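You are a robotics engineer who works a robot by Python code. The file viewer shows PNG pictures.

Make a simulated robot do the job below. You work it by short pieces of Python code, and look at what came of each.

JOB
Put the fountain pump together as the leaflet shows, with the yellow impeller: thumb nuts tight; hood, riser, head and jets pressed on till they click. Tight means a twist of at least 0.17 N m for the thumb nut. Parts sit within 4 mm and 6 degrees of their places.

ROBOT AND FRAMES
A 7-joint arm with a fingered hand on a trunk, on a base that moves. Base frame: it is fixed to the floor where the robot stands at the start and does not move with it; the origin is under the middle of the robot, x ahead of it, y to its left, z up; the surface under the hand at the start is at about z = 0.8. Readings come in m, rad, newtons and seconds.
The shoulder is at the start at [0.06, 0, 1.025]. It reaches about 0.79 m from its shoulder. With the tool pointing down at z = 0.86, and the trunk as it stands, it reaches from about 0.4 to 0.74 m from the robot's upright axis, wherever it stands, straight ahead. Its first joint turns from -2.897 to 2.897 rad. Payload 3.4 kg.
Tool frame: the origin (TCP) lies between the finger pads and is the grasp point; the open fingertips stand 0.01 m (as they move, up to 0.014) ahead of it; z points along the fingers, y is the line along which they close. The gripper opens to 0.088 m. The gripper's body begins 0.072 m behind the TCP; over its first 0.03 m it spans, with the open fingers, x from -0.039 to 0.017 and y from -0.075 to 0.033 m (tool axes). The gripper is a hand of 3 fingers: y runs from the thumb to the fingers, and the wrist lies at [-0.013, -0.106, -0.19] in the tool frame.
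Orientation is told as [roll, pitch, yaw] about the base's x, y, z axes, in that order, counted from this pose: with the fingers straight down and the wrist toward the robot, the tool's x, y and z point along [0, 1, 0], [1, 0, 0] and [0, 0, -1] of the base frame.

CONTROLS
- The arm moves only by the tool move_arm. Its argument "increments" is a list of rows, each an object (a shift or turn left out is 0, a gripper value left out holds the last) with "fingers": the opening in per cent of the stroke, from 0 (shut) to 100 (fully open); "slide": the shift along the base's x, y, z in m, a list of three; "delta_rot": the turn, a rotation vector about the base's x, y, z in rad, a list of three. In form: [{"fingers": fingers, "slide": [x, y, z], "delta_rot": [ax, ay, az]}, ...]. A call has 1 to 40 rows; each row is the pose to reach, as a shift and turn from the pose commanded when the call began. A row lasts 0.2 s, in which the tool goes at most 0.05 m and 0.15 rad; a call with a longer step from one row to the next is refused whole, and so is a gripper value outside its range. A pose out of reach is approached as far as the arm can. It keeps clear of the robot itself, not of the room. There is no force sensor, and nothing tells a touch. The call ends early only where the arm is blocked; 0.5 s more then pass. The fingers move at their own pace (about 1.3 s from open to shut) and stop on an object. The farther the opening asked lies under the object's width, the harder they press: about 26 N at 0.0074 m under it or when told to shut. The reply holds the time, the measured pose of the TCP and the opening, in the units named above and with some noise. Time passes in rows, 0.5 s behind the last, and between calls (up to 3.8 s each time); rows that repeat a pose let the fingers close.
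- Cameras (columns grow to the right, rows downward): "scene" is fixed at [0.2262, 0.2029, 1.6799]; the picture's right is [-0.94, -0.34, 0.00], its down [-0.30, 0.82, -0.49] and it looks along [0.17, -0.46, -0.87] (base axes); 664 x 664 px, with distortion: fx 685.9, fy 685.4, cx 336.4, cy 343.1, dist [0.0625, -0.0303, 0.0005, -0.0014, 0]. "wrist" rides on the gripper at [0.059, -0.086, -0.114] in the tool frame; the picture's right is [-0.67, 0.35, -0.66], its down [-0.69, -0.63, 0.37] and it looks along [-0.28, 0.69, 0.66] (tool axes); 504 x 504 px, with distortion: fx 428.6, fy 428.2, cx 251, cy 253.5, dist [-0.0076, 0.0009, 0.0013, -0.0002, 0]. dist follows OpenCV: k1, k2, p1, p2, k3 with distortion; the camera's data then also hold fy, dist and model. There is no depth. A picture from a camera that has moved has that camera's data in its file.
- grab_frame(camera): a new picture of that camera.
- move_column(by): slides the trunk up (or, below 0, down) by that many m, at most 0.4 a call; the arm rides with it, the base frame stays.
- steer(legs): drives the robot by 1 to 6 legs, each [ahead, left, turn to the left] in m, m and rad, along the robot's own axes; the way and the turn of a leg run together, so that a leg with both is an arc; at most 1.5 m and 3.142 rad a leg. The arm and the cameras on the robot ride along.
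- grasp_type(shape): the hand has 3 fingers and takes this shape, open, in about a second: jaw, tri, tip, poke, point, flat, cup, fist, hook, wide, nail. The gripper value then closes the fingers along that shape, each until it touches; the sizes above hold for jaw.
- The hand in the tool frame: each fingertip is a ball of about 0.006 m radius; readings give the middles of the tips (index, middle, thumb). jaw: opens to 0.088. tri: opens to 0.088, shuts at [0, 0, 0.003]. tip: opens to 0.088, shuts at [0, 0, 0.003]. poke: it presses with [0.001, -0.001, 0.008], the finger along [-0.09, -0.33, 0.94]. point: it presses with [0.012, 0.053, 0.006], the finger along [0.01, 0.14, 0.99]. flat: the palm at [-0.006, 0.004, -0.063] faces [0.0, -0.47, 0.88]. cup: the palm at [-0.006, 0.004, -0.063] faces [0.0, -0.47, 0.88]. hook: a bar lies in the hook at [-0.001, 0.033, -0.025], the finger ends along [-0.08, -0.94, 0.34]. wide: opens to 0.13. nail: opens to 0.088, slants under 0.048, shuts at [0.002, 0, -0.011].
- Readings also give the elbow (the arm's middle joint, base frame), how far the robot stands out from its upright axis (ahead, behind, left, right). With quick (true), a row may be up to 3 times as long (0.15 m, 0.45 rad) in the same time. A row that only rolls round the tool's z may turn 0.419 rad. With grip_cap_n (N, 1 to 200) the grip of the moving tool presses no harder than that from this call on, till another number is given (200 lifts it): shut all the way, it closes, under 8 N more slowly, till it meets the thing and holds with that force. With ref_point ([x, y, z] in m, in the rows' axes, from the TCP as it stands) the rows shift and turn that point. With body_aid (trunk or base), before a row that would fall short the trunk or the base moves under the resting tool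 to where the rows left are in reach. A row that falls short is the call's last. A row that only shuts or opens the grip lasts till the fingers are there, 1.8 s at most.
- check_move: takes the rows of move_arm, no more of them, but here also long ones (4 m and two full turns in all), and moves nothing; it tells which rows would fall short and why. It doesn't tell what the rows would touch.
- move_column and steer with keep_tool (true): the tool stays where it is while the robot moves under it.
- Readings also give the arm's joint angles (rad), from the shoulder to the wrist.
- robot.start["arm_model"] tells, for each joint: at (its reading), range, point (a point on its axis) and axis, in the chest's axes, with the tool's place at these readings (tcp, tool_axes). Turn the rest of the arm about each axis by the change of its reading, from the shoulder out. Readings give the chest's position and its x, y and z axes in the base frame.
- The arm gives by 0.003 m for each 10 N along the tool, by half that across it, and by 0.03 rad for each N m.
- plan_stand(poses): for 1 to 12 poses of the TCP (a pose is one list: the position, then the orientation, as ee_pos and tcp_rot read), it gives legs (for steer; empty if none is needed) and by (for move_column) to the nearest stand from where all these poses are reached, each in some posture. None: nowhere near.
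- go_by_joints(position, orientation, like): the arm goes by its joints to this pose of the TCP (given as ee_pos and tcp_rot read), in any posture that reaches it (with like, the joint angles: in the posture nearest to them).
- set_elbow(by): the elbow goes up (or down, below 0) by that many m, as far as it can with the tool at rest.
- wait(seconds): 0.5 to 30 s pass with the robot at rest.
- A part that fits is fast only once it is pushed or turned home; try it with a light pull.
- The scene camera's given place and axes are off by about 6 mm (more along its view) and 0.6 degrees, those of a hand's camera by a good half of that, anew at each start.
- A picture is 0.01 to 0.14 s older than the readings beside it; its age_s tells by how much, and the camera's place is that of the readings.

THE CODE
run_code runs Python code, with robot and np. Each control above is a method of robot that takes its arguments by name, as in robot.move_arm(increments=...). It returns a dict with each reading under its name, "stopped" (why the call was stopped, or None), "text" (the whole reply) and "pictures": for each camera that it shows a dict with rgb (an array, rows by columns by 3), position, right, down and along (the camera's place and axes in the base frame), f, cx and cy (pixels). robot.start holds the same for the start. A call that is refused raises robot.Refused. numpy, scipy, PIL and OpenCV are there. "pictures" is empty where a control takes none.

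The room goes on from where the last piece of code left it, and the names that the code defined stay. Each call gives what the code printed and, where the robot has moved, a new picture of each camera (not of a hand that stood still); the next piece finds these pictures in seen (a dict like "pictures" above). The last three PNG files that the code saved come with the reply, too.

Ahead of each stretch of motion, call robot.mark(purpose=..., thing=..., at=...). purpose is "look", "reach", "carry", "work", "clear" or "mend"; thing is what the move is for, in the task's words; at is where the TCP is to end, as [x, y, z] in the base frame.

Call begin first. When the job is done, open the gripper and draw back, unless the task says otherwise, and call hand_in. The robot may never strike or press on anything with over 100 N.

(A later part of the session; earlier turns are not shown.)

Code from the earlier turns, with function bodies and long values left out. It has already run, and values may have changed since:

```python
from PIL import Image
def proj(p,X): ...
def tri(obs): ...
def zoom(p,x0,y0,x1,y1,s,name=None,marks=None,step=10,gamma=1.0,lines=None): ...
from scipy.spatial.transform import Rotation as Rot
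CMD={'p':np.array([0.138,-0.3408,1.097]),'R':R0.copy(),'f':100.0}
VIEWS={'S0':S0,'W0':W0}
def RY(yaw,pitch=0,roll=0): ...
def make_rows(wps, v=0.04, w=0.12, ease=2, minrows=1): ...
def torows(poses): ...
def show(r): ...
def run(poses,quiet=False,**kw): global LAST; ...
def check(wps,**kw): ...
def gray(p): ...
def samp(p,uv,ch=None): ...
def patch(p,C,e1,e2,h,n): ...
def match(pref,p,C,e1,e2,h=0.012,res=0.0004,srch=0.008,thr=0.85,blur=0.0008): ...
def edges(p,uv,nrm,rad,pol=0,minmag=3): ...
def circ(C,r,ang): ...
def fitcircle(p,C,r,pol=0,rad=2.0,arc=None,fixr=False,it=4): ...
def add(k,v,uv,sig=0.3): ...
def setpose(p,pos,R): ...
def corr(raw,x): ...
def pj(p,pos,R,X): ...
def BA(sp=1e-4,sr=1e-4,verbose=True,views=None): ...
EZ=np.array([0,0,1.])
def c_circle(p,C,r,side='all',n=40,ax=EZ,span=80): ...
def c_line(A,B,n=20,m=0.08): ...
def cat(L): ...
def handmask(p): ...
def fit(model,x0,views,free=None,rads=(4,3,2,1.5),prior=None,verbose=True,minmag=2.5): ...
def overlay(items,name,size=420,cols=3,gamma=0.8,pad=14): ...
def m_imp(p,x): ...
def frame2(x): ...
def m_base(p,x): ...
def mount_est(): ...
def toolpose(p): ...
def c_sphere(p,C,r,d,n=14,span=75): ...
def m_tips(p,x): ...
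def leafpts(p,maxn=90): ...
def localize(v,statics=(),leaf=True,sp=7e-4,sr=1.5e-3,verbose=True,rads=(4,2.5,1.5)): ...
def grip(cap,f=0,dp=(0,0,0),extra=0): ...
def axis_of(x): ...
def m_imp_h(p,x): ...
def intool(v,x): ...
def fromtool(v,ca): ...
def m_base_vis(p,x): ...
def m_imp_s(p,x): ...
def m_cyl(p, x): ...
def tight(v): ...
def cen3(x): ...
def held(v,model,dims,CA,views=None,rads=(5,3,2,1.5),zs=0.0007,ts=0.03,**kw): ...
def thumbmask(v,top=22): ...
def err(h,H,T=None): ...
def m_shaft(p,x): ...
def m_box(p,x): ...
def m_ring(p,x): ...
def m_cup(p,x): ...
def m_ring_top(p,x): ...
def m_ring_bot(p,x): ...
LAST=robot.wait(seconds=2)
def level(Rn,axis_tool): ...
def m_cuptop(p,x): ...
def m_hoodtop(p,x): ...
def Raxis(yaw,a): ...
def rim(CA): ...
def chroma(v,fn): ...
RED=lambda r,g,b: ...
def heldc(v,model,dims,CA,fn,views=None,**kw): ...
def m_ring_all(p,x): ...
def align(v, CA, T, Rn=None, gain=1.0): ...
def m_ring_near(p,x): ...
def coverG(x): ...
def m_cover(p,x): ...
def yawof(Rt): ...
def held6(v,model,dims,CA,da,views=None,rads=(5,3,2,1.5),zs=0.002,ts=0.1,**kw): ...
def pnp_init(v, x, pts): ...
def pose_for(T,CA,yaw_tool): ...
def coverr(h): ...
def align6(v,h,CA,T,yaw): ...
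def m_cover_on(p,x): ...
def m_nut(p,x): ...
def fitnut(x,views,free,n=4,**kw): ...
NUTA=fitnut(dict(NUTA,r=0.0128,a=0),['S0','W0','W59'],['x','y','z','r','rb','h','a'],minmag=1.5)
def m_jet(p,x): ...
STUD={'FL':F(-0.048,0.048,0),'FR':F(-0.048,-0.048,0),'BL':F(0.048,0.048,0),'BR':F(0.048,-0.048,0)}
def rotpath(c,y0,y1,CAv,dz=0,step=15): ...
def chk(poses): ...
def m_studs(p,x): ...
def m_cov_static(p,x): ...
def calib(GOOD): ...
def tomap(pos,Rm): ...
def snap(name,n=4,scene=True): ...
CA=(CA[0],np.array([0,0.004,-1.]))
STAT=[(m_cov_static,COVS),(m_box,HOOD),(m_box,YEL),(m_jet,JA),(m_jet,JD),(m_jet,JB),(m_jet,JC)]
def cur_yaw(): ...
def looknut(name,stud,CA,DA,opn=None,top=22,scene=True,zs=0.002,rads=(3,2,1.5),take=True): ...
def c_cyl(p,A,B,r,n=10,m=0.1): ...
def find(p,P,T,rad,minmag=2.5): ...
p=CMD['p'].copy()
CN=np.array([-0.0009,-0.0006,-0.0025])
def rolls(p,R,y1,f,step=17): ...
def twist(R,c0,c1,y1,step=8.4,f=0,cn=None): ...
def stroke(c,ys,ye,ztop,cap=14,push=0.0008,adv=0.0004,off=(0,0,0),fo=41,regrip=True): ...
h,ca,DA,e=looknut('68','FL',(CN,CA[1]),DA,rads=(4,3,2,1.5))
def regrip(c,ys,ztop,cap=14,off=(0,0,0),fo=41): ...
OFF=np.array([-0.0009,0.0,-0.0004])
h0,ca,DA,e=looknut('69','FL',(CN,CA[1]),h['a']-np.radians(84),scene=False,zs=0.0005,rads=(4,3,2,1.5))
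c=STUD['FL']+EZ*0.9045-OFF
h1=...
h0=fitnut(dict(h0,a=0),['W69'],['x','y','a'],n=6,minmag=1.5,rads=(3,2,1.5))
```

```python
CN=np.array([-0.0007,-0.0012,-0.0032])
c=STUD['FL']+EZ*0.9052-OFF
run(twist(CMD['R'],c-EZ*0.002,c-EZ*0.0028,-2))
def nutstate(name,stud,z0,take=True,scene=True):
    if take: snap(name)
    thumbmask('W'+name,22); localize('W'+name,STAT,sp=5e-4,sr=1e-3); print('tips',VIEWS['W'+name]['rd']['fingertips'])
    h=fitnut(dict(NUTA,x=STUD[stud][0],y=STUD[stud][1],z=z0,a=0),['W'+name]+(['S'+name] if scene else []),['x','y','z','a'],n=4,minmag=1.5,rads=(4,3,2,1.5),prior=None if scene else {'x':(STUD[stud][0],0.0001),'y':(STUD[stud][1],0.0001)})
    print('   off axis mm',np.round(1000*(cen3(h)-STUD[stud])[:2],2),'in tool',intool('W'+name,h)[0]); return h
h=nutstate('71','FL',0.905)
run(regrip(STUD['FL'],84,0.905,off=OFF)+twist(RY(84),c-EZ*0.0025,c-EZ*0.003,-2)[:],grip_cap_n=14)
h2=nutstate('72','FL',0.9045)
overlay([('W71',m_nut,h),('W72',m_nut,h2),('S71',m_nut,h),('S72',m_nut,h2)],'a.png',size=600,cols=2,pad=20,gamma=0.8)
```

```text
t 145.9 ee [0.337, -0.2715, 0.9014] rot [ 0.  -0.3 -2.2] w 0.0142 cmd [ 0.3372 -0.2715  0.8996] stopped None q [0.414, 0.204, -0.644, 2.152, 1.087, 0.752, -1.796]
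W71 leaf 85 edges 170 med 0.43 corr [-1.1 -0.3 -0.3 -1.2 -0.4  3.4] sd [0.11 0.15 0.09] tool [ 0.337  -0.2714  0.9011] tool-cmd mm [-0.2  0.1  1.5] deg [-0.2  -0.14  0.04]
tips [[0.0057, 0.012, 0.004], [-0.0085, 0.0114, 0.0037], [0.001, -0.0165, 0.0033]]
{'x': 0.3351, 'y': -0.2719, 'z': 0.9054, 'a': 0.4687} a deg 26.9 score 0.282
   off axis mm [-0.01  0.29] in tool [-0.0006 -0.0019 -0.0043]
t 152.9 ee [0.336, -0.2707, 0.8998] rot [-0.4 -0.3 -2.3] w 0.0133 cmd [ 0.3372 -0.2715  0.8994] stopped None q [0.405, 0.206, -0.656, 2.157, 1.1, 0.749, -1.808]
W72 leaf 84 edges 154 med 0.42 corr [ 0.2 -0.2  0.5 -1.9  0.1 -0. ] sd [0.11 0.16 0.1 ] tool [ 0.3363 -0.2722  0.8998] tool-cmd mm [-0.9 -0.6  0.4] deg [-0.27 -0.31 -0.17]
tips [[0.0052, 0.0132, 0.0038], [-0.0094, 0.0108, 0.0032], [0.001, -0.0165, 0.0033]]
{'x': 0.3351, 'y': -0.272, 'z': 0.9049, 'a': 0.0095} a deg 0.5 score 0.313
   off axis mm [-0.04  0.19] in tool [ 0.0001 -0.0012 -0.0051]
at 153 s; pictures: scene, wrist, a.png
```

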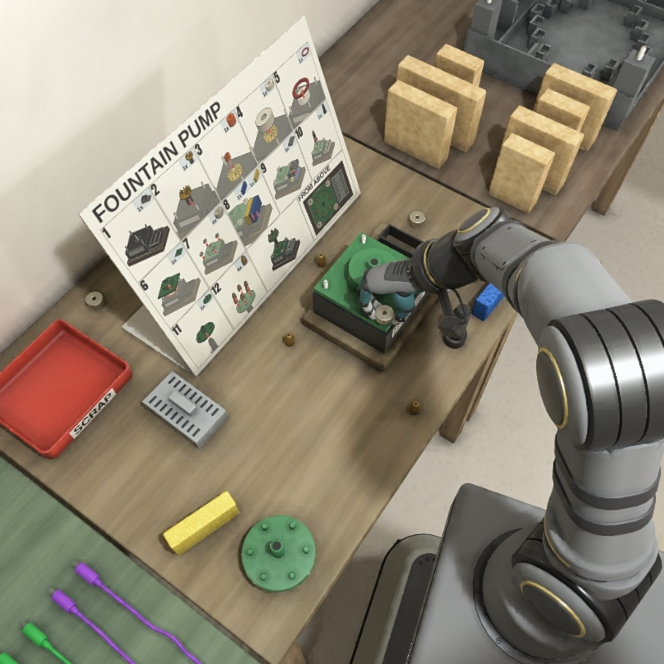

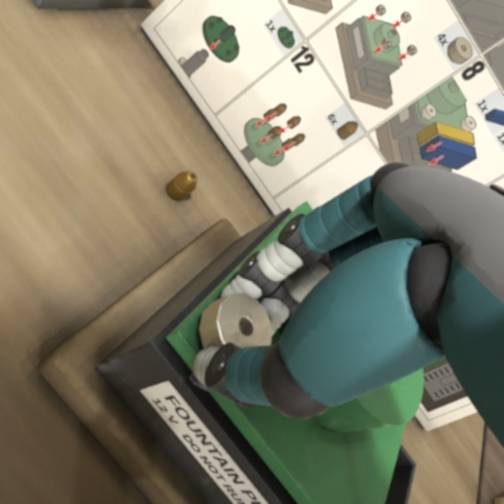

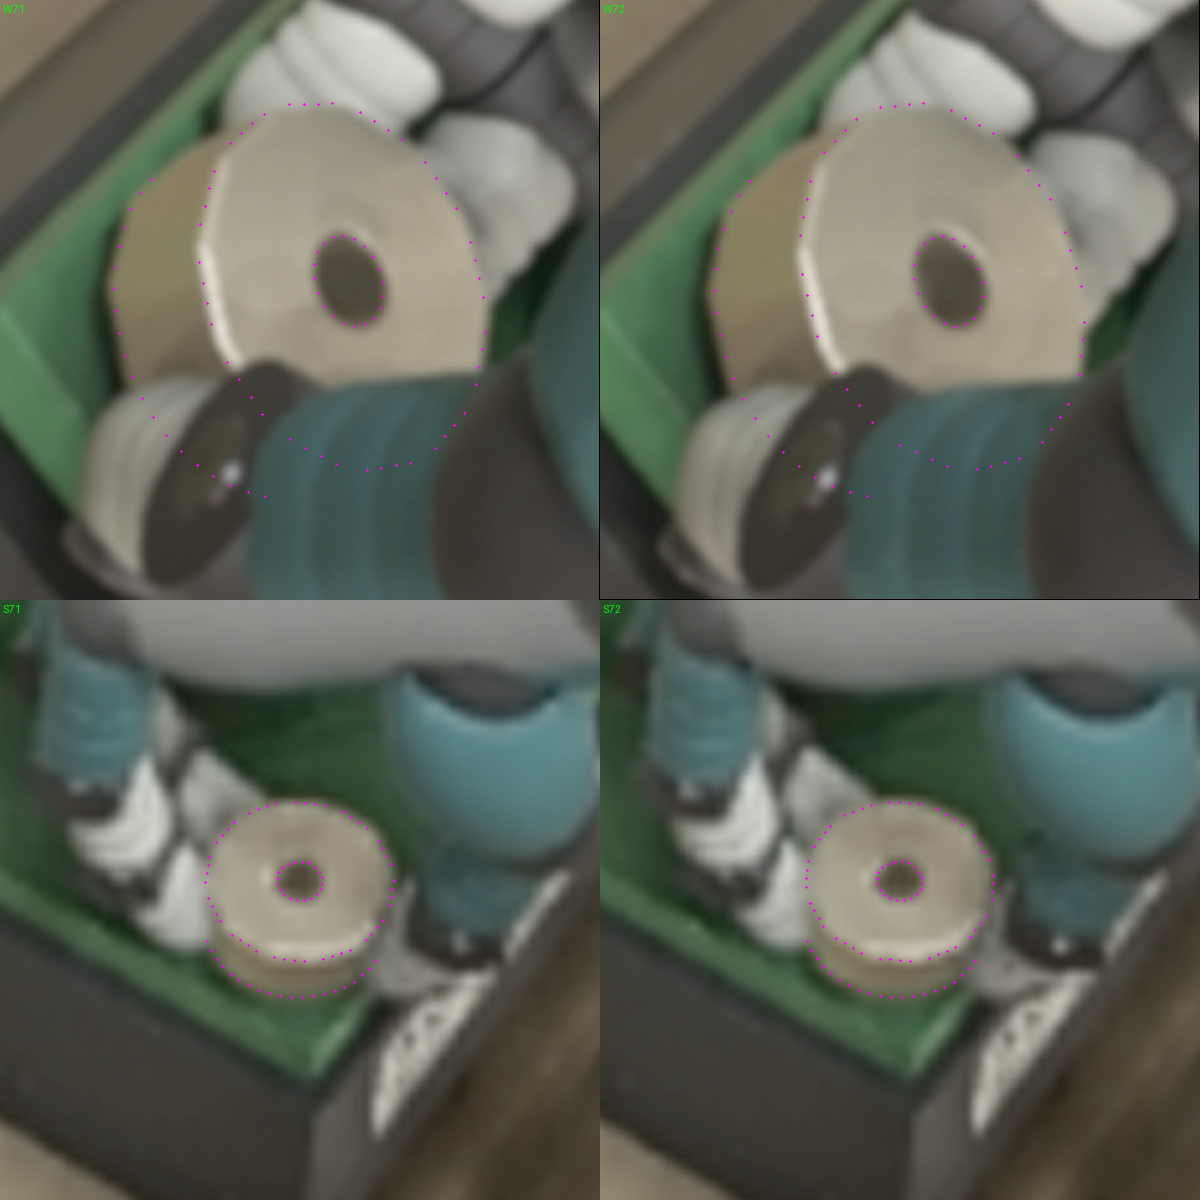

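```python
CN=np.array([-0.0004,-0.0012,-0.0020]); z=h2['z']; HIST=[(0.9054,'71'),(z,'72')]
for name in ['73','74']:
    c=STUD['FL']+EZ*z-OFF
    run(regrip(STUD['FL'],84,z,off=OFF)+twist(RY(84),c-EZ*0.0012,c-EZ*0.002,-2),grip_cap_n=14)
    h=nutstate(name,'FL',z-0.0004); z=h['z']
overlay([('W74',m_nut,h),('S74',m_nut,h)],'a.png',size=600,cols=2,pad=20,gamma=0.8)
```

```text
t 160.3 ee [0.3364, -0.2721, 0.9015] rot [-0.1 -0.4 -1.9] w 0.0159 cmd [ 0.3372 -0.2718  0.9013] stopped None q [0.436, 0.199, -0.625, 2.155, 1.084, 0.75, -1.799]
W73 leaf 87 edges 155 med 0.47 corr [-0.5  0.3 -1.  -1.4  0.1  3.1] sd [0.11 0.17 0.1 ] tool [ 0.3359 -0.2722  0.9012] tool-cmd mm [-1.3 -0.4 -0.1] deg [-0.23 -0.31  0.27]
tips [[0.0059, 0.0132, 0.0026], [-0.0094, 0.0108, 0.0032], [0.0005, -0.0157, 0.0023]]
{'x': 0.3348, 'y': -0.2716, 'z': 0.9051, 'a': 0.0401} a deg 2.3 score 0.334
   off axis mm [-0.29  0.6 ] in tool [ 0.0005 -0.0011 -0.0038]
t 167.1 ee [0.3363, -0.2699, 0.9016] rot [-0.2 -0.2 -2.1] w 0.0155 cmd [ 0.3372 -0.2718  0.9015] stopped None q [0.414, 0.194, -0.644, 2.159, 1.082, 0.749, -1.798]
W74 leaf 88 edges 159 med 0.46 corr [-0.6  0.3 -0.5 -2.2 -0.2  2.5] sd [0.1  0.15 0.1 ] tool [ 0.3362 -0.2711  0.902 ] tool-cmd mm [-1.   0.7  0.5] deg [-0.33 -0.29  0.19]
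tips [[0.007, 0.0127, 0.0029], [-0.0102, 0.0113, 0.003], [-0.0013, -0.0169, 0.0016]]
{'x': 0.3349, 'y': -0.2718, 'z': 0.9047, 'a': 0.1196} a deg 6.9 score 0.29
   off axis mm [-0.19  0.42] in tool [-0.0007 -0.0013 -0.0027]
at 167 s; pictures: scene, wrist, a.png
```

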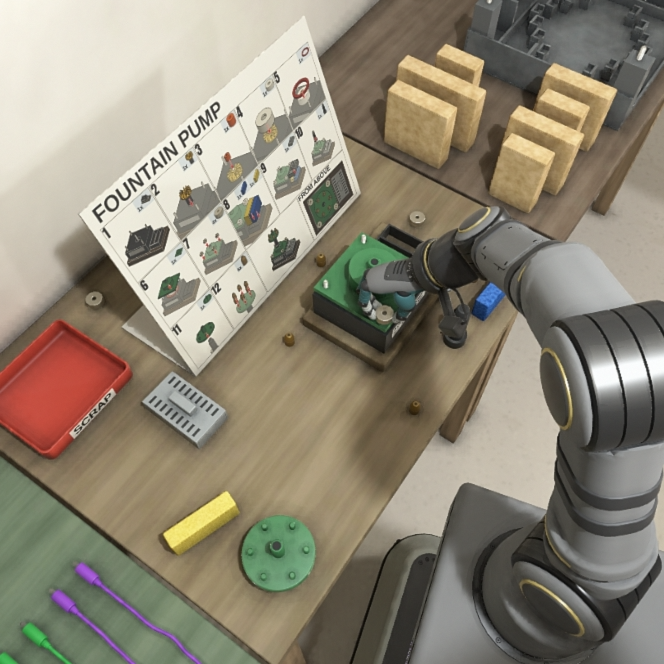

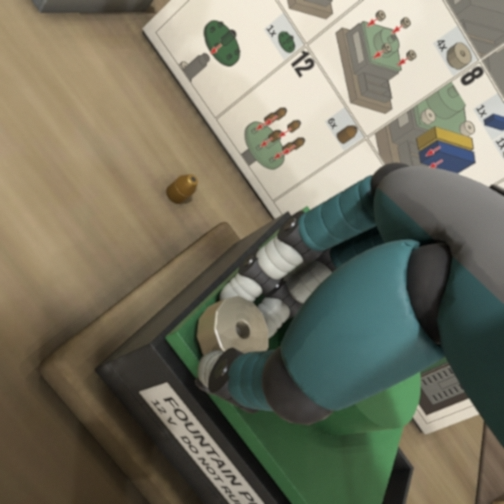

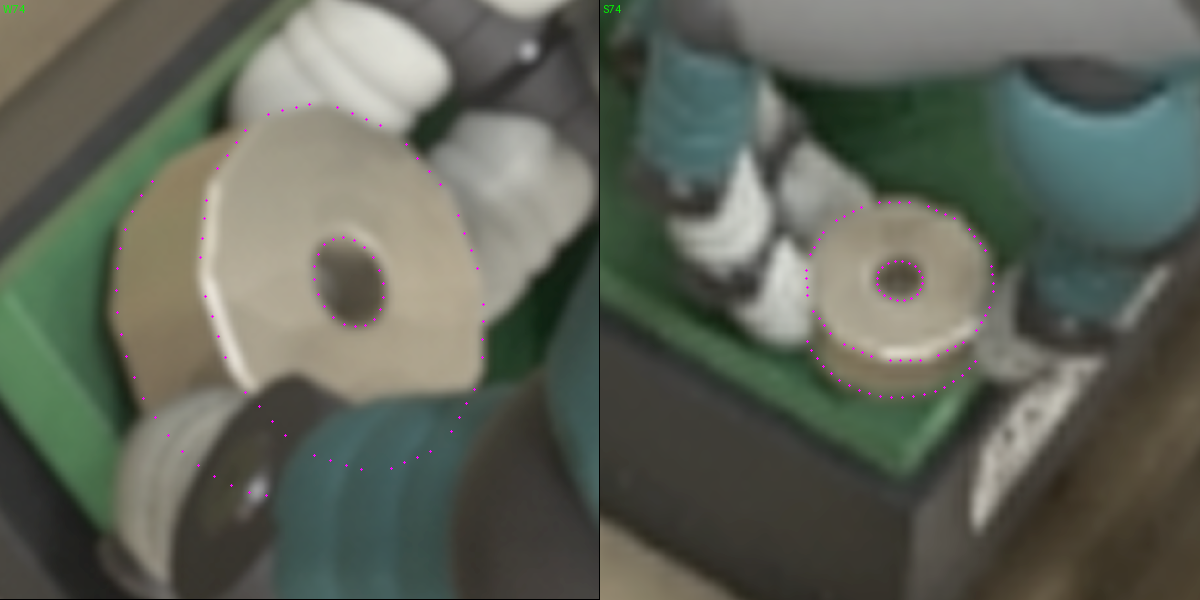

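```python
def m_nuttop(p,x): return [c_circle(p,cen3(x),x['rb'],n=30),c_circle(p,cen3(x),0.0125,'near',n=40,span=60),c_circle(p,cen3(x)-EZ*0.0095,0.0125,'near',n=30,span=45)]
for k in ['66','67','68','70','71','72','73','74']:
    p=VIEWS['S'+k]; f=fitcircle(p,STUD['FL']+EZ*0.905,0.003,pol=1,rad=1.5)
    uv=f['uv']; d=proj(p,STUD['FL']+EZ*0.906)[0]-proj(p,STUD['FL']+EZ*0.905)[0]; u0=proj(p,STUD['FL']+EZ*0.905)[0]
    w=VIEWS['W'+k]; g=fitcircle(w,STUD['FL']+EZ*0.905,0.003,pol=1,rad=4)
    X,e=tri([(p,uv),(w,g['uv'])])
    print(k,uv,'z from scene',round(0.905+0.001*((uv-u0)@d)/(d@d),5),'tri',np.round(1000*(X-STUD['FL']),2),e)
im=Image.new('RGB',(1600,800))
for i,k in enumerate(['66','67','68','70','71','72','73','74']): im.paste(zoom(VIEWS['S'+k],364,296,404,336,10,gamma=0.8),(400*(i%4),400*(i//4)))
im.save('a.png')
```

```text
66 [384.3634 311.9142] z from scene 0.90628 tri [ -0.09   0.12 906.63] [array([ 0.02, -0.05]), array([-0.19, -0.07])]
67 [384.1362 312.2036] z from scene 0.9055 tri [  0.29  -0.54 904.84] [array([ 0.05, -0.1 ]), array([-0.41, -0.16])]
68 [384.252  312.2736] z from scene 0.90536 tri [  0.03   0.01 905.51] [array([ 0.02, -0.06]), array([-0.21, -0.08])]
70 [384.2091 312.2976] z from scene 0.90529 tri [ -0.02   0.29 905.52] [array([0.03, 0.1 ]), array([0.35, 0.16])]
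71 [384.1355 312.3752] z from scene 0.90508 tri [  0.15   0.18 905.32] [array([ 0.  , -0.01]), array([-0.03, -0.01])]
72 [384.1651 312.4617] z from scene 0.90487 tri [  0.15  -0.02 904.71] [array([-0.01,  0.03]), array([0.11, 0.04])]
73 [384.1442 312.471 ] z from scene 0.90484 tri [  0.14   0.21 904.72] [array([-0.04,  0.16]), array([0.58, 0.2 ])]
74 [384.1516 312.5678] z from scene 0.9046 tri [  0.14   0.07 904.37] [array([-0.03,  0.12]), array([0.43, 0.15])]
at 167 s; pictures: a.png
```

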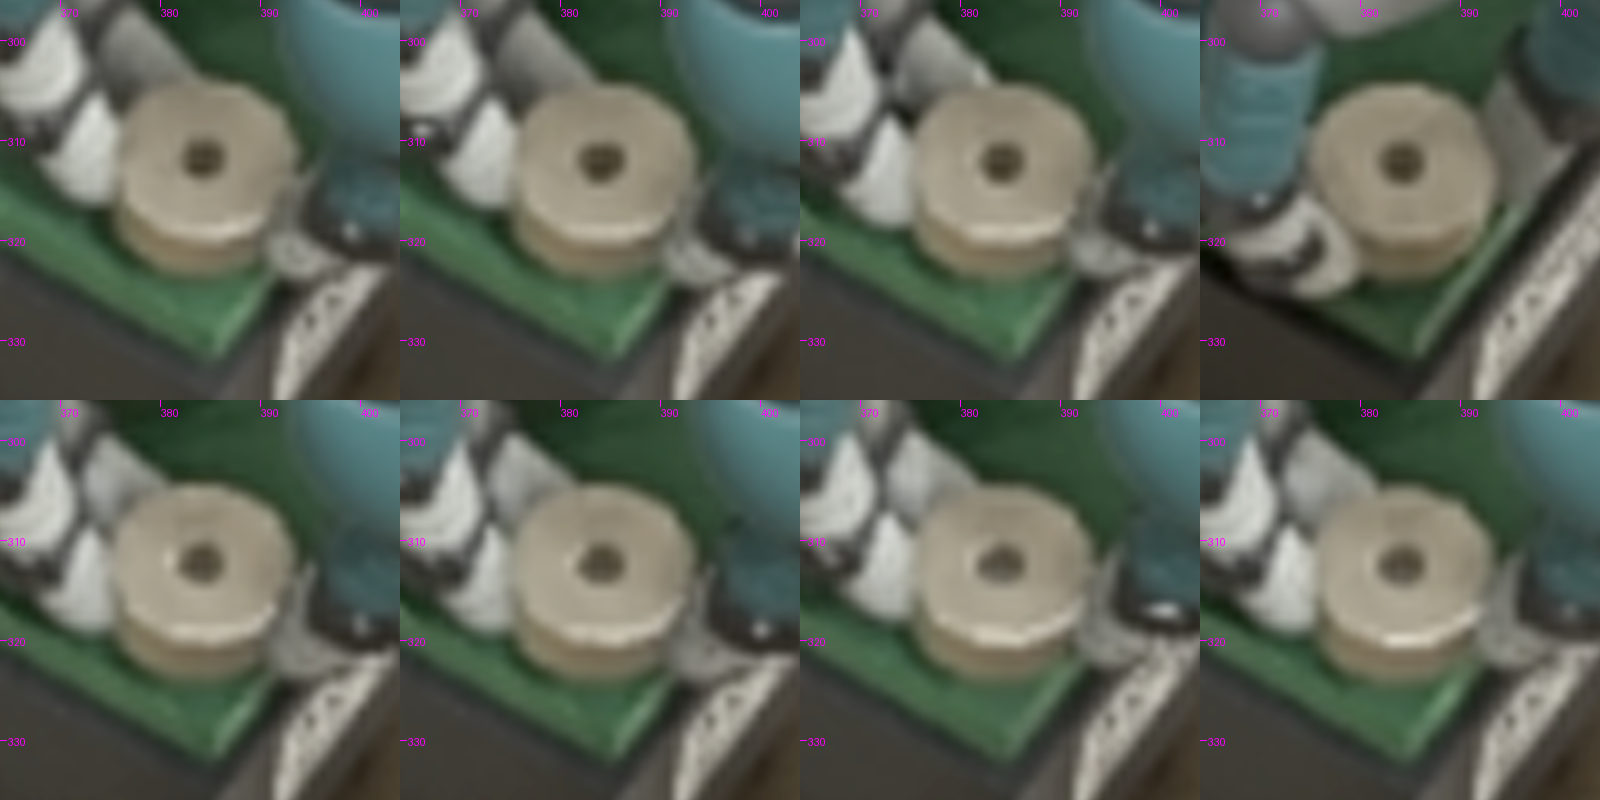

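```python
TH=np.array([0,-0.0365,0.0098])   # underside of the thumb tip at 68 % opening
def orbit(c,z,R,turns,a0,r=0.0085,n=10,press=0.002,adv=0.0008,f=68):
    poses=[]
    for i in range(1,int(round(turns*n))+1):
        a=a0-2*np.pi*i/n; poses.append((np.array([c[0]+r*np.cos(a),c[1]+r*np.sin(a),z-press-adv*i/n])-R@TH-OFF,R,f))
    return poses
def onto(c,z,R,a0,r=0.0085,press=0.002,f=68):
    q=np.array([c[0]+r*np.cos(a0),c[1]+r*np.sin(a0),z])-R@TH-OFF
    p=CMD['p']; 
    return [(p+[0,0,0.0015],CMD['R'],50)]+make_rows([(p+[0,0,0.017],CMD['R'],62),(q+[0,0,0.006],R,f),(q-[0,0,press],R,f)],v=0.012,w=0.12,ease=0)
def fixf(poses,f0): return [(p,R,max(f,f0)) for p,R,f in poses]
z=0.9046; Rd=RY(20); a0=np.radians(200)
robot.mark(purpose='work',thing='thumb nut',at=[0.365,-0.26,0.912])
run(fixf(onto(STUD['FL'],z,Rd,a0),50),quiet=True); snap('75'); localize('W75',STAT,sp=5e-4,sr=1e-3); print(LAST['fingertips'])
run(orbit(STUD['FL'],z,Rd,2,a0)); snap('76'); localize('W76',STAT,sp=5e-4,sr=1e-3); print(LAST['fingertips'])
im=Image.new('RGB',(1400,1400))
for i,k in enumerate(['75','76']):
    im.paste(zoom(VIEWS['S'+k],354,280,424,350,10,gamma=0.8),(700*i,0)); im.paste(zoom(VIEWS['W'+k],90,360,230,500,5,gamma=0.8),(700*i,700))
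im.save('a.png')
```

```text
W75 leaf 50 edges 251 med 0.39 corr [ 0.2 -0.  -0.8  0.3  0.4 -0.2] sd [0.09 0.1  0.08] tool [ 0.363  -0.2612  0.9139] tool-cmd mm [0.7 1.4 1.1] deg [-0.38 -0.08 -0.14]
[[0.005, 0.0361, 0.0041], [-0.0095, 0.0345, 0.0034], [0.0009, -0.0369, 0.0018]]
t 173.8 ee [0.364, -0.2604, 0.9146] rot [-0.1  0.3 20.1] w 0.0549 cmd [ 0.3623 -0.2626  0.9112] stopped None q [0.422, 0.339, -0.623, 1.941, 1.005, 1.044, -1.948]
W76 leaf 50 edges 246 med 0.37 corr [ 0.8  0.5 -0.4  0.2 -0.1 -0.2] sd [0.09 0.11 0.09] tool [ 0.3641 -0.2622  0.9143] tool-cmd mm [1.8 0.4 3.1] deg [-0.22  0.28  0.11]
[[0.005, 0.0361, 0.0041], [-0.0095, 0.0345, 0.0034], [0.0006, -0.0292, 0.0024]]
at 174 s; pictures: scene, wrist, a.png
```

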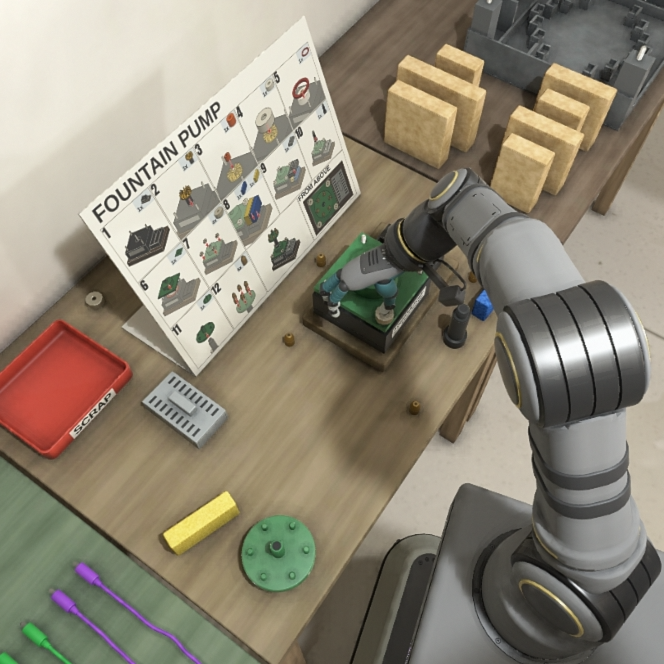

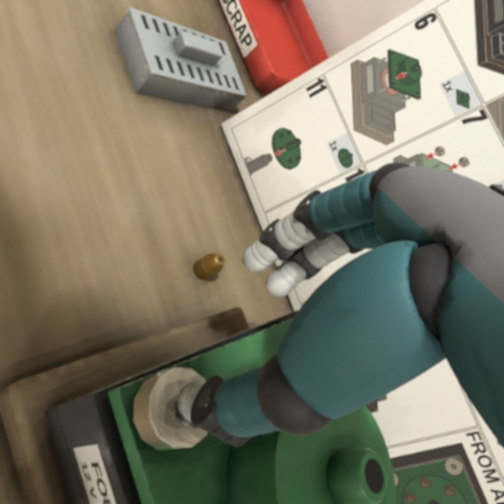

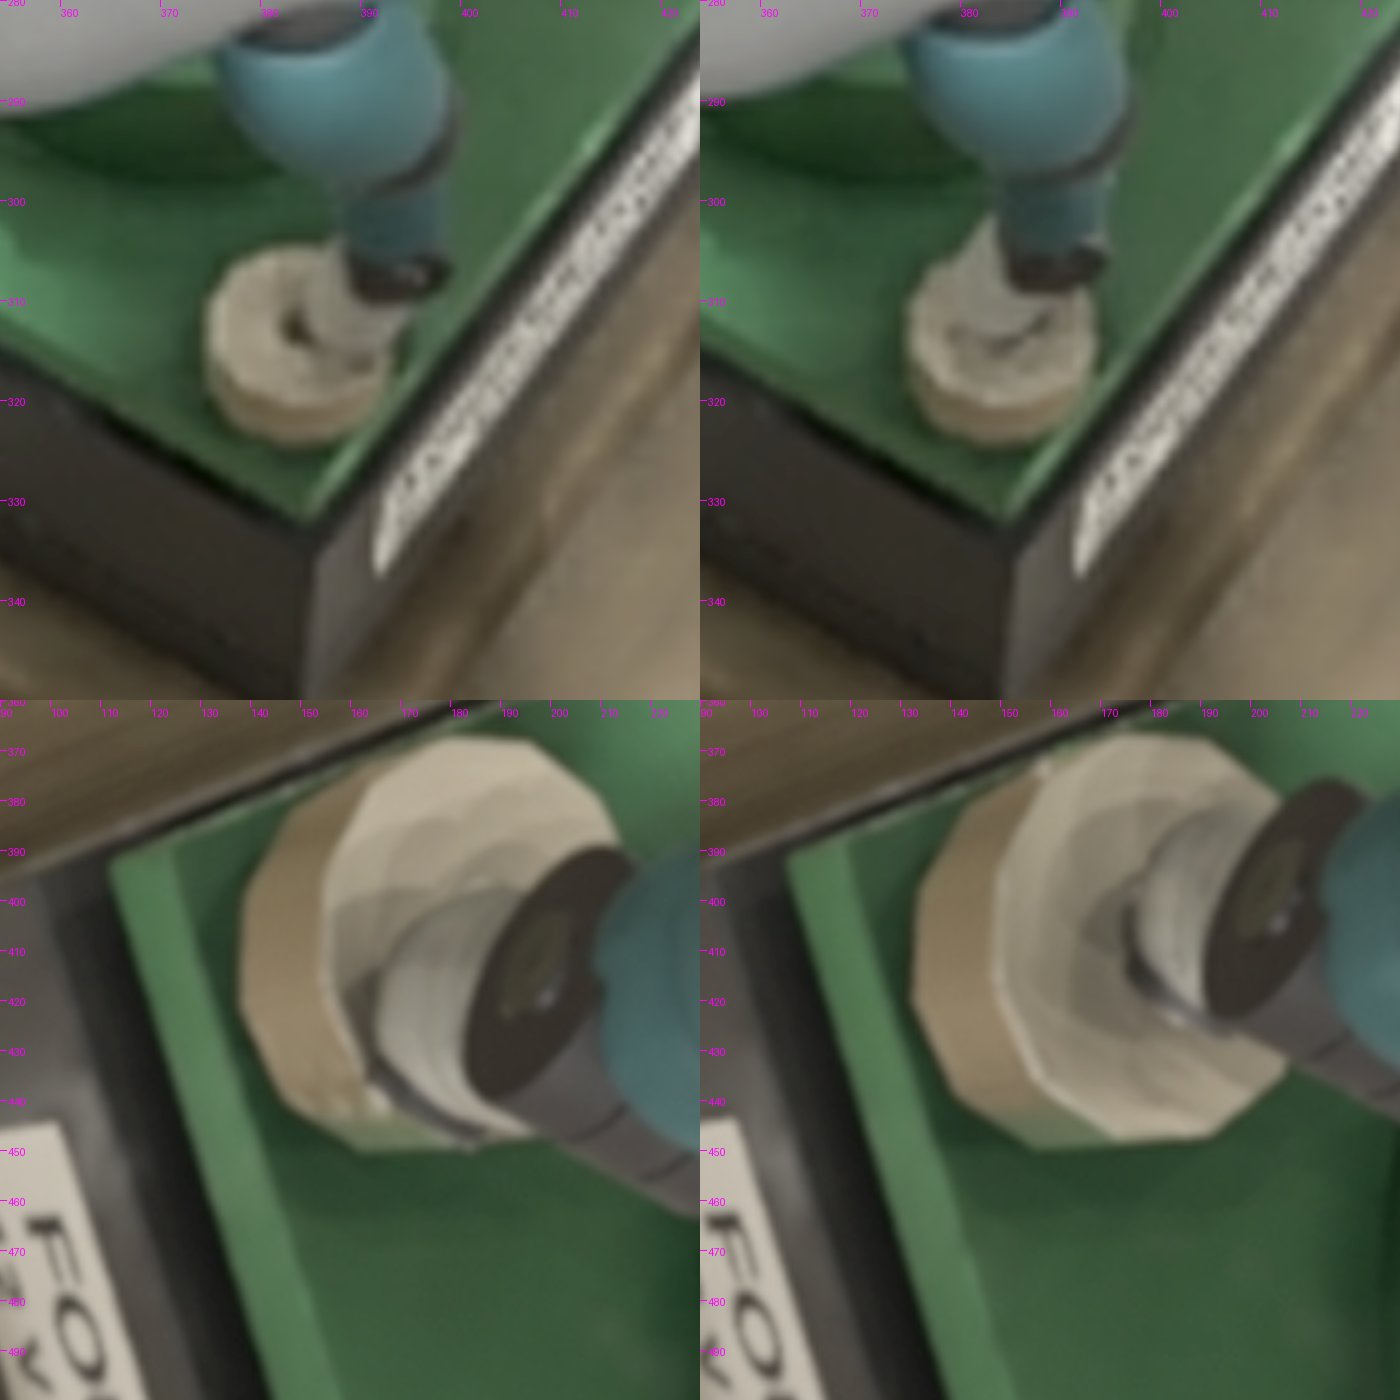

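```python
def sceneheight(name,stud,z0):
    p=VIEWS['S'+name]; f=fitcircle(p,STUD[stud]+EZ*z0,0.003,pol=1,rad=1.5)
    if f is None: return None
    u0=proj(p,STUD[stud]+EZ*z0)[0]; d=proj(p,STUD[stud]+EZ*(z0+0.001))[0]-u0
    return z0+0.001*((f['uv']-u0)@d)/(d@d)
def twistroll(p,R,y1,step=15):
    y0=np.degrees(yawof(R)); n=max(2,int(np.ceil(abs(y1-y0)/step))+1); wt=np.ones(n); wt[0]=0.6; wt[-1]=0.5; s=np.cumsum(wt)/wt.sum()
    return [(p,Rot.from_rotvec(EZ*np.radians((y1-y0)*q)).as_matrix()@R,0) for q in s]
def cycle(stud,z,ys,ye,fo=39,cap=14,off=None,dz=0.0022,quiet=True):
    off=OFF if off is None else off
    pm=STUD[stud]+EZ*(z-dz)-off; p=CMD['p']; y0=cur_yaw()
    R1=RY(y0+7); poses=[(p,CMD['R'],fo),(pm,R1,fo)]+rolls(pm,R1,ys,fo,step=19); R=poses[-1][1]
    poses+=[(pm,R,fo),(pm,R,0),(pm,R,0)]+twistroll(pm,R,ye)
    return run(poses,grip_cap_n=cap,quiet=quiet)
def report(name,stud,z,angle=True):
    snap(name); thumbmask('W'+name,22); localize('W'+name,STAT,sp=5e-4,sr=1e-3,verbose=False); t,Rt=toolpose(VIEWS['W'+name])
    zs=sceneheight(name,stud,z); f=np.array(LAST['fingertips'])
    h=fitnut(dict(NUTA,x=STUD[stud][0],y=STUD[stud][1],z=z,a=0),['W'+name],['x','y','z','a'],n=4,minmag=1.5,rads=(4,3,2,1.5),prior={'x':(STUD[stud][0],0.00005),'y':(STUD[stud][1],0.00005)})
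    print('  ',name,'t',LAST['t'],'scene z',None if zs is None else round(zs,5),'tip x mm',np.round(1000*f[:,0],1),'y',np.round(1000*f[:,1],1),'tool-cmd',np.round(1000*(t-CMD['p']),1),'yaw lag',round(np.degrees(yawof(Rt))-cur_yaw(),2),'nut in tool',np.round(1000*intool('W'+name,h)[0],1))
    return h,zs
OFF=np.array([-0.0008,0.0004,-0.0003])
pm=STUD['FL']+EZ*(z-0.0022)-OFF; p=CMD['p']
robot.mark(purpose='work',thing='thumb nut',at=[float(q) for q in pm])
poses=make_rows([(p+[0,0,0.008],CMD['R'],60),(pm+[0.002,0.001,0.018],RY(62),42),(pm+[0,0,0.008],RY(84),40),(pm,RY(86),40)],v=0.014,w=0.145,ease=0)
R=poses[-1][1]; poses+=[(pm,R,40),(pm,R,0),(pm,R,0)]+twistroll(pm,R,-8)
run(poses,grip_cap_n=14); h,zs=report('77','FL',z-0.0002)
cycle('FL',z-0.0003,86,-8); h,zs=report('78','FL',z-0.0004)
```

```text
t 179.2 ee [0.3349, -0.271, 0.9022] rot [ 0.1 -0.1 -8.1] w 0.0163 cmd [ 0.3359 -0.2726  0.9027] stopped None q [0.398, 0.159, -0.639, 2.194, 1.08, 0.663, -1.705]
{'x': 0.3351, 'y': -0.272, 'z': 0.9039, 'a': 0.0979} a deg 5.6 score 0.347
   77 t 179.2 scene z 0.90439 tip x mm [ 5.9 -9.6 -0.6] y [ 14.   13.1 -15.7] tool-cmd [-0.7  0.7 -0.7] yaw lag 0.06 nut in tool [-0.2 -0.1 -2. ]
{'x': 0.3347, 'y': -0.2722, 'z': 0.9041, 'a': 0.0479} a deg 2.7 score 0.321
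   78 t 185.2 scene z 0.90417 tip x mm [ 5.  -8.3 -0.6] y [ 13.9  12.2 -15.7] tool-cmd [-0.8 -0.2 -1. ] yaw lag -0.42 nut in tool [ 0.5 -0.4 -2.7]
at 185 s; pictures: scene, wrist
```

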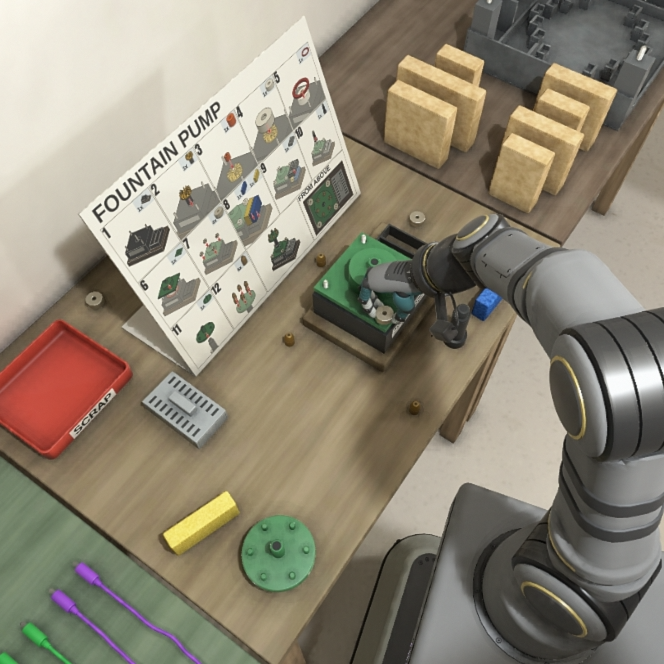

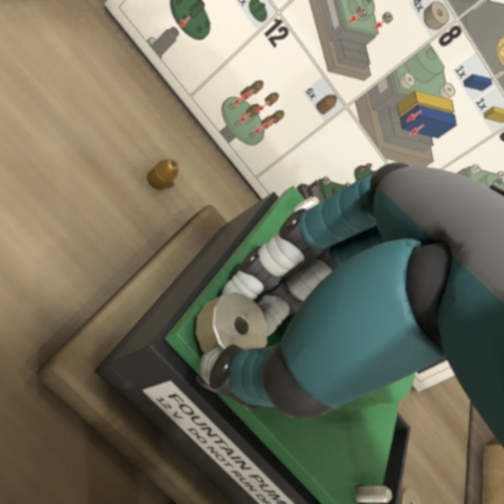

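```python
def defl(f=None):
    f=np.array(LAST['fingertips'] if f is None else f); return 1000*((f[0,0]+f[1,0])/2+0.002-f[2,0])
z=0.90417; k=79; aprev=np.degrees(h['a'])
for i in range(9):
    r=cycle('FL',z-0.0001,88,-10)
    h,zs=report(str(k),'FL',z-0.00025); k+=1
    a=np.degrees(h['a']); da=(aprev-a+7)%30-7; aprev=a
    print('      turned mod 30',round(da,1),'deflection',round(defl(),1))
    z=zs if zs and abs(zs-z)<0.0008 else z-0.00024
    if r['stopped'] or defl()>3: break
```

```text
{'x': 0.3351, 'y': -0.272, 'z': 0.9036, 'a': 0.4279} a deg 24.5 score 0.37
   79 t 191.3 scene z 0.90383 tip x mm [  6.  -10.    0.1] y [ 14.5  12.3 -14.3] tool-cmd [-1.   0.2 -0.5] yaw lag -0.12 nut in tool [ 0.5  0.1 -2. ]
      turned mod 30 8.2 deflection -0.1
{'x': 0.3349, 'y': -0.2722, 'z': 0.9035, 'a': -0.1568} a deg 21.0 score 0.323
   80 t 197.6 scene z 0.90368 tip x mm [ 4.2 -9.1  1. ] y [ 13.9  13.  -13.5] tool-cmd [-1.8 -0.1 -1.5] yaw lag -0.09 nut in tool [ 0.6  0.7 -3.1]
      turned mod 30 3.5 deflection -1.5
{'x': 0.334, 'y': -0.2715, 'z': 0.9045, 'a': -0.1383} a deg 22.1 score 0.309
   81 t 204.3 scene z 0.90338 tip x mm [ 4.2 -8.4 -0.6] y [ 13.9  11.7 -15.1] tool-cmd [-1.2 -0.1 -1.2] yaw lag -0.19 nut in tool [ 1.1 -0.9 -4. ]
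      turned mod 30 -1.1 deflection 0.5
{'x': 0.3351, 'y': -0.272, 'z': 0.9029, 'a': -0.169} a deg 20.3 score 0.343
   82 t 210.4 scene z 0.90292 tip x mm [ 4.2 -8.4 -0.5] y [ 13.9  11.7 -14.6] tool-cmd [-1.3 -0.4 -0.8] yaw lag 0.18 nut in tool [ 1.1  0.3 -2.2]
      turned mod 30 1.8 deflection 0.4
{'x': 0.3343, 'y': -0.2711, 'z': 0.9036, 'a': -0.1775} a deg 19.8 score 0.278
   83 t 216.2 scene z 0.90342 tip x mm [ 6.8 -8.4  0.6] y [ 15.1  11.7 -14.1] tool-cmd [-1.   0.  -0.9] yaw lag -0.2 nut in tool [ 1.3 -0.7 -3.6]
      turned mod 30 0.5 deflection 0.6
{'x': 0.3351, 'y': -0.2717, 'z': 0.9025, 'a': 0.3761} a deg 21.6 score 0.386
   84 t 222.7 scene z 0.90196 tip x mm [ 6.3 -8.6 -1. ] y [ 14.9  12.8 -15.3] tool-cmd [-1.1  0.7 -0.6] yaw lag -0.33 nut in tool [ 0.2  0.2 -1.6]
      turned mod 30 -1.7 deflection 1.8
{'x': 0.3351, 'y': -0.2718, 'z': 0.9022, 'a': 0.0116} a deg 0.7 score 0.351
   85 t 229.2 scene z 0.90128 tip x mm [ 5.1 -8.6 -1. ] y [ 14.8  12.8 -15.3] tool-cmd [-0.6  1.  -0.8] yaw lag -0.3 nut in tool [-0.2 -0.2 -1.9]
      turned mod 30 20.9 deflection 1.3
{'x': 0.3351, 'y': -0.2722, 'z': 0.9017, 'a': 0.2477} a deg 14.2 score 0.394
   86 t 235.1 scene z 0.90194 tip x mm [ 6.1 -9.8 -0.1] y [ 15.1  13.8 -14.6] tool-cmd [-0.9  0.4 -0.7] yaw lag -0.2 nut in tool [ 0.   0.1 -1.5]
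      turned mod 30 16.5 deflection 0.3
{'x': 0.3351, 'y': -0.2717, 'z': 0.9017, 'a': -0.1526} a deg 21.3 score 0.389
   87 t 241.6 scene z 0.90152 tip x mm [  6.2 -10.5  -2.4] y [ 13.6  12.1 -15. ] tool-cmd [-0.5  0.3 -0.2] yaw lag -0.35 nut in tool [ 0.5 -0.4 -1.2]
      turned mod 30 22.9 deflection 2.2
at 242 s; pictures: scene, wrist
```

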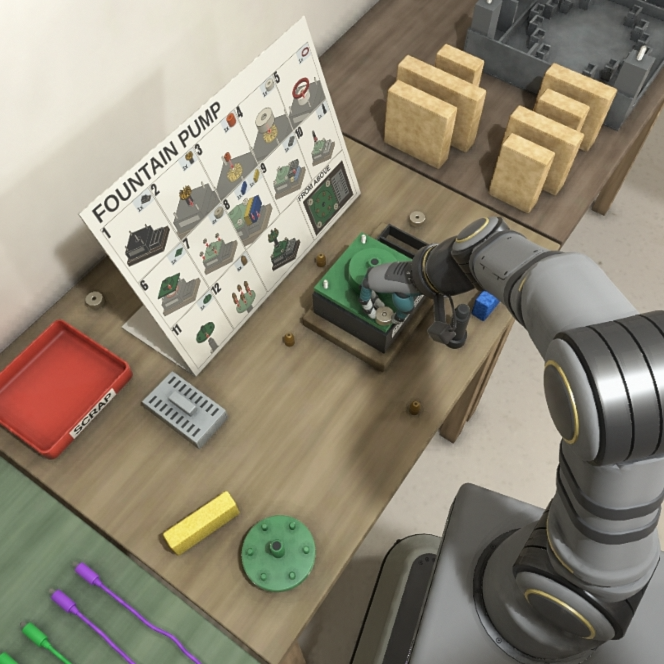

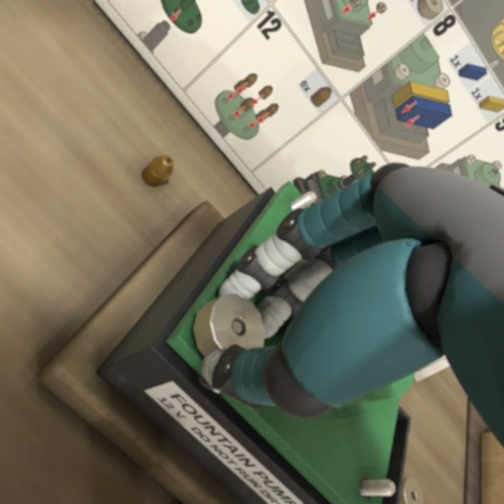

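```python
im=Image.new('RGB',(1500,1000))
for i,kk in enumerate(['82','83','84','85','86','87']):
    p=VIEWS['W'+kk]; c=proj(p,STUD['FL']+EZ*0.902)[0]
    im.paste(zoom(p,c[0]-55,c[1]-55,c[0]+45,c[1]+45,5,gamma=0.8,step=0),(500*(i%3),500*(i//3)))
im.save('a.png')
# the outline only (the bore is no longer a clean dark disc)
for kk in ['77','78','79','80','81','82','83','84','85','86','87']:
    hh=fitnut(dict(NUTA,x=STUD['FL'][0],y=STUD['FL'][1],z=0.903,a=0,rb=0),['W'+kk,'S'+kk],['z','a'],n=6,minmag=1.5,rads=(4,3,2,1.5))
```

```text
{'z': 0.9038, 'a': 0.5548} a deg 1.8 score 0.336
{'z': 0.9038, 'a': 0.5899} a deg 3.8 score 0.347
{'z': 0.9034, 'a': 0.4192} a deg 24.0 score 0.354
{'z': 0.9033, 'a': 0.3696} a deg 21.2 score 0.326
{'z': 0.9031, 'a': -0.0844} a deg 25.2 score 0.344
{'z': 0.9027, 'a': 0.3152} a deg 18.1 score 0.323
{'z': 0.9022, 'a': 0.3459} a deg 19.8 score 0.479
{'z': 0.902, 'a': 0.4} a deg 22.9 score 0.444
{'z': 0.9019, 'a': 0.295} a deg 16.9 score 0.394
{'z': 0.9018, 'a': 0.2681} a deg 15.4 score 0.339
{'z': 0.9012, 'a': 0.3907} a deg 22.4 score 0.464
at 242 s; pictures: a.png
```

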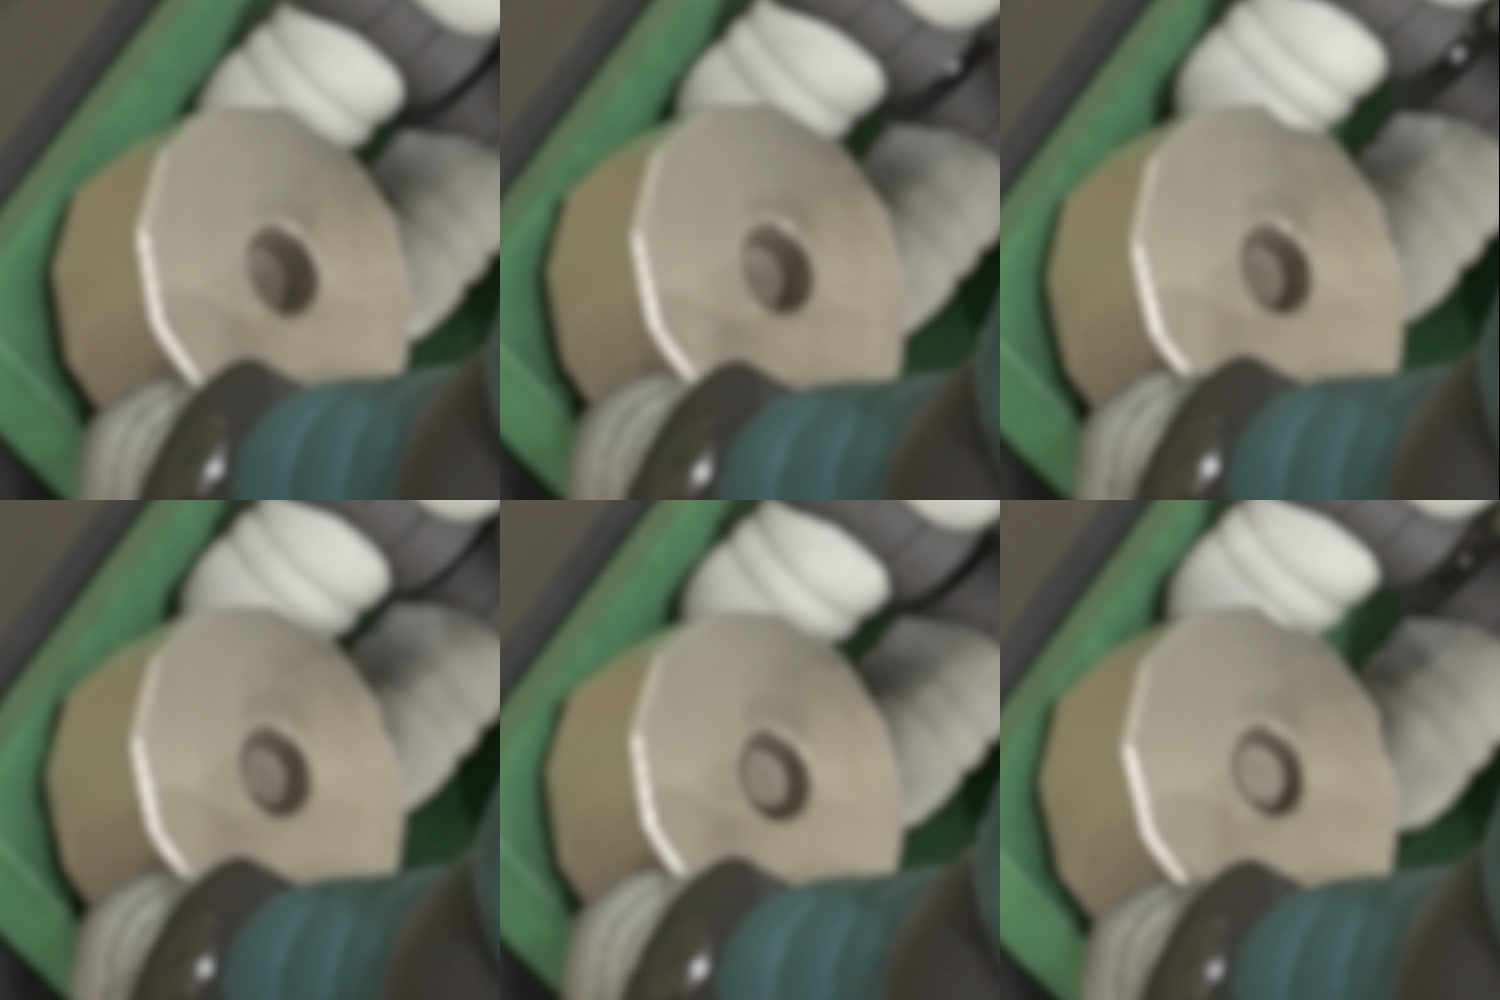

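```python
def report(name,stud,z):
    snap(name); thumbmask('W'+name,22); localize('W'+name,STAT,sp=5e-4,sr=1e-3,verbose=False); t,Rt=toolpose(VIEWS['W'+name]); f=np.array(LAST['fingertips'])
    h=fitnut(dict(NUTA,x=STUD[stud][0],y=STUD[stud][1],z=z,a=0,rb=0),['W'+name],['z','a'],n=5,minmag=1.5,rads=(4,3,2,1.5))
    print('  ',name,'t',LAST['t'],'defl',round(defl(),1),'tip x',np.round(1000*f[:,0],1),'y',np.round(1000*f[:,1],1),'tool-cmd',np.round(1000*(t-CMD['p']),1),'yaw lag',round(np.degrees(yawof(Rt))-cur_yaw(),2),'in tool',np.round(1000*intool('W'+name,h)[0],1))
    return h
def sheet(names,stud,z,fn='a.png'):
    im=Image.new('RGB',(500*min(3,len(names)),500*int(np.ceil(len(names)/3))))
    for i,kk in enumerate(names):
        p=VIEWS['W'+kk]; c=proj(p,STUD[stud]+EZ*z)[0]
        im.paste(zoom(p,c[0]-55,c[1]-60,c[0]+55,c[1]+50,500/110,gamma=0.8,step=0),(500*(i%3),500*(i//3)))
    im.save(fn)
z=0.9013; names=['87']
for i in range(3):
    r=cycle('FL',z-0.0003,88,-9); z-=0.00026
    h=report(str(k),'FL',z); names.append(str(k)); k+=1
    if r['stopped'] or defl()>3: break
sheet(names,'FL',0.901)
```

```text
{'z': 0.901, 'a': 0.3513} a deg 20.1 score 0.466
   88 t 247.5 defl -0.1 tip x [ 4.8 -9.9 -0.5] y [ 14.6  13.1 -14.4] tool-cmd [-1.2  0.8 -0.9] yaw lag -0.44 in tool [-0.3  0.5 -2.8]
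{'z': 0.9013, 'a': 0.3435} a deg 19.7 score 0.435
   89 t 253.4 defl -0.2 tip x [ 4.8 -9.9 -0.4] y [ 14.6  13.1 -15.3] tool-cmd [-1.1  0.8 -0.6] yaw lag 0.18 in tool [-0.3  0.4 -3.1]
{'z': 0.901, 'a': 0.392} a deg 22.5 score 0.42
   90 t 259.5 defl 0.1 tip x [  4.8 -10.1  -0.7] y [ 14.6  11.4 -14.8] tool-cmd [-0.9  0.2 -0.8] yaw lag 0.11 in tool [ 0.2  0.1 -3.2]
at 259 s; pictures: scene, wrist, a.png
```

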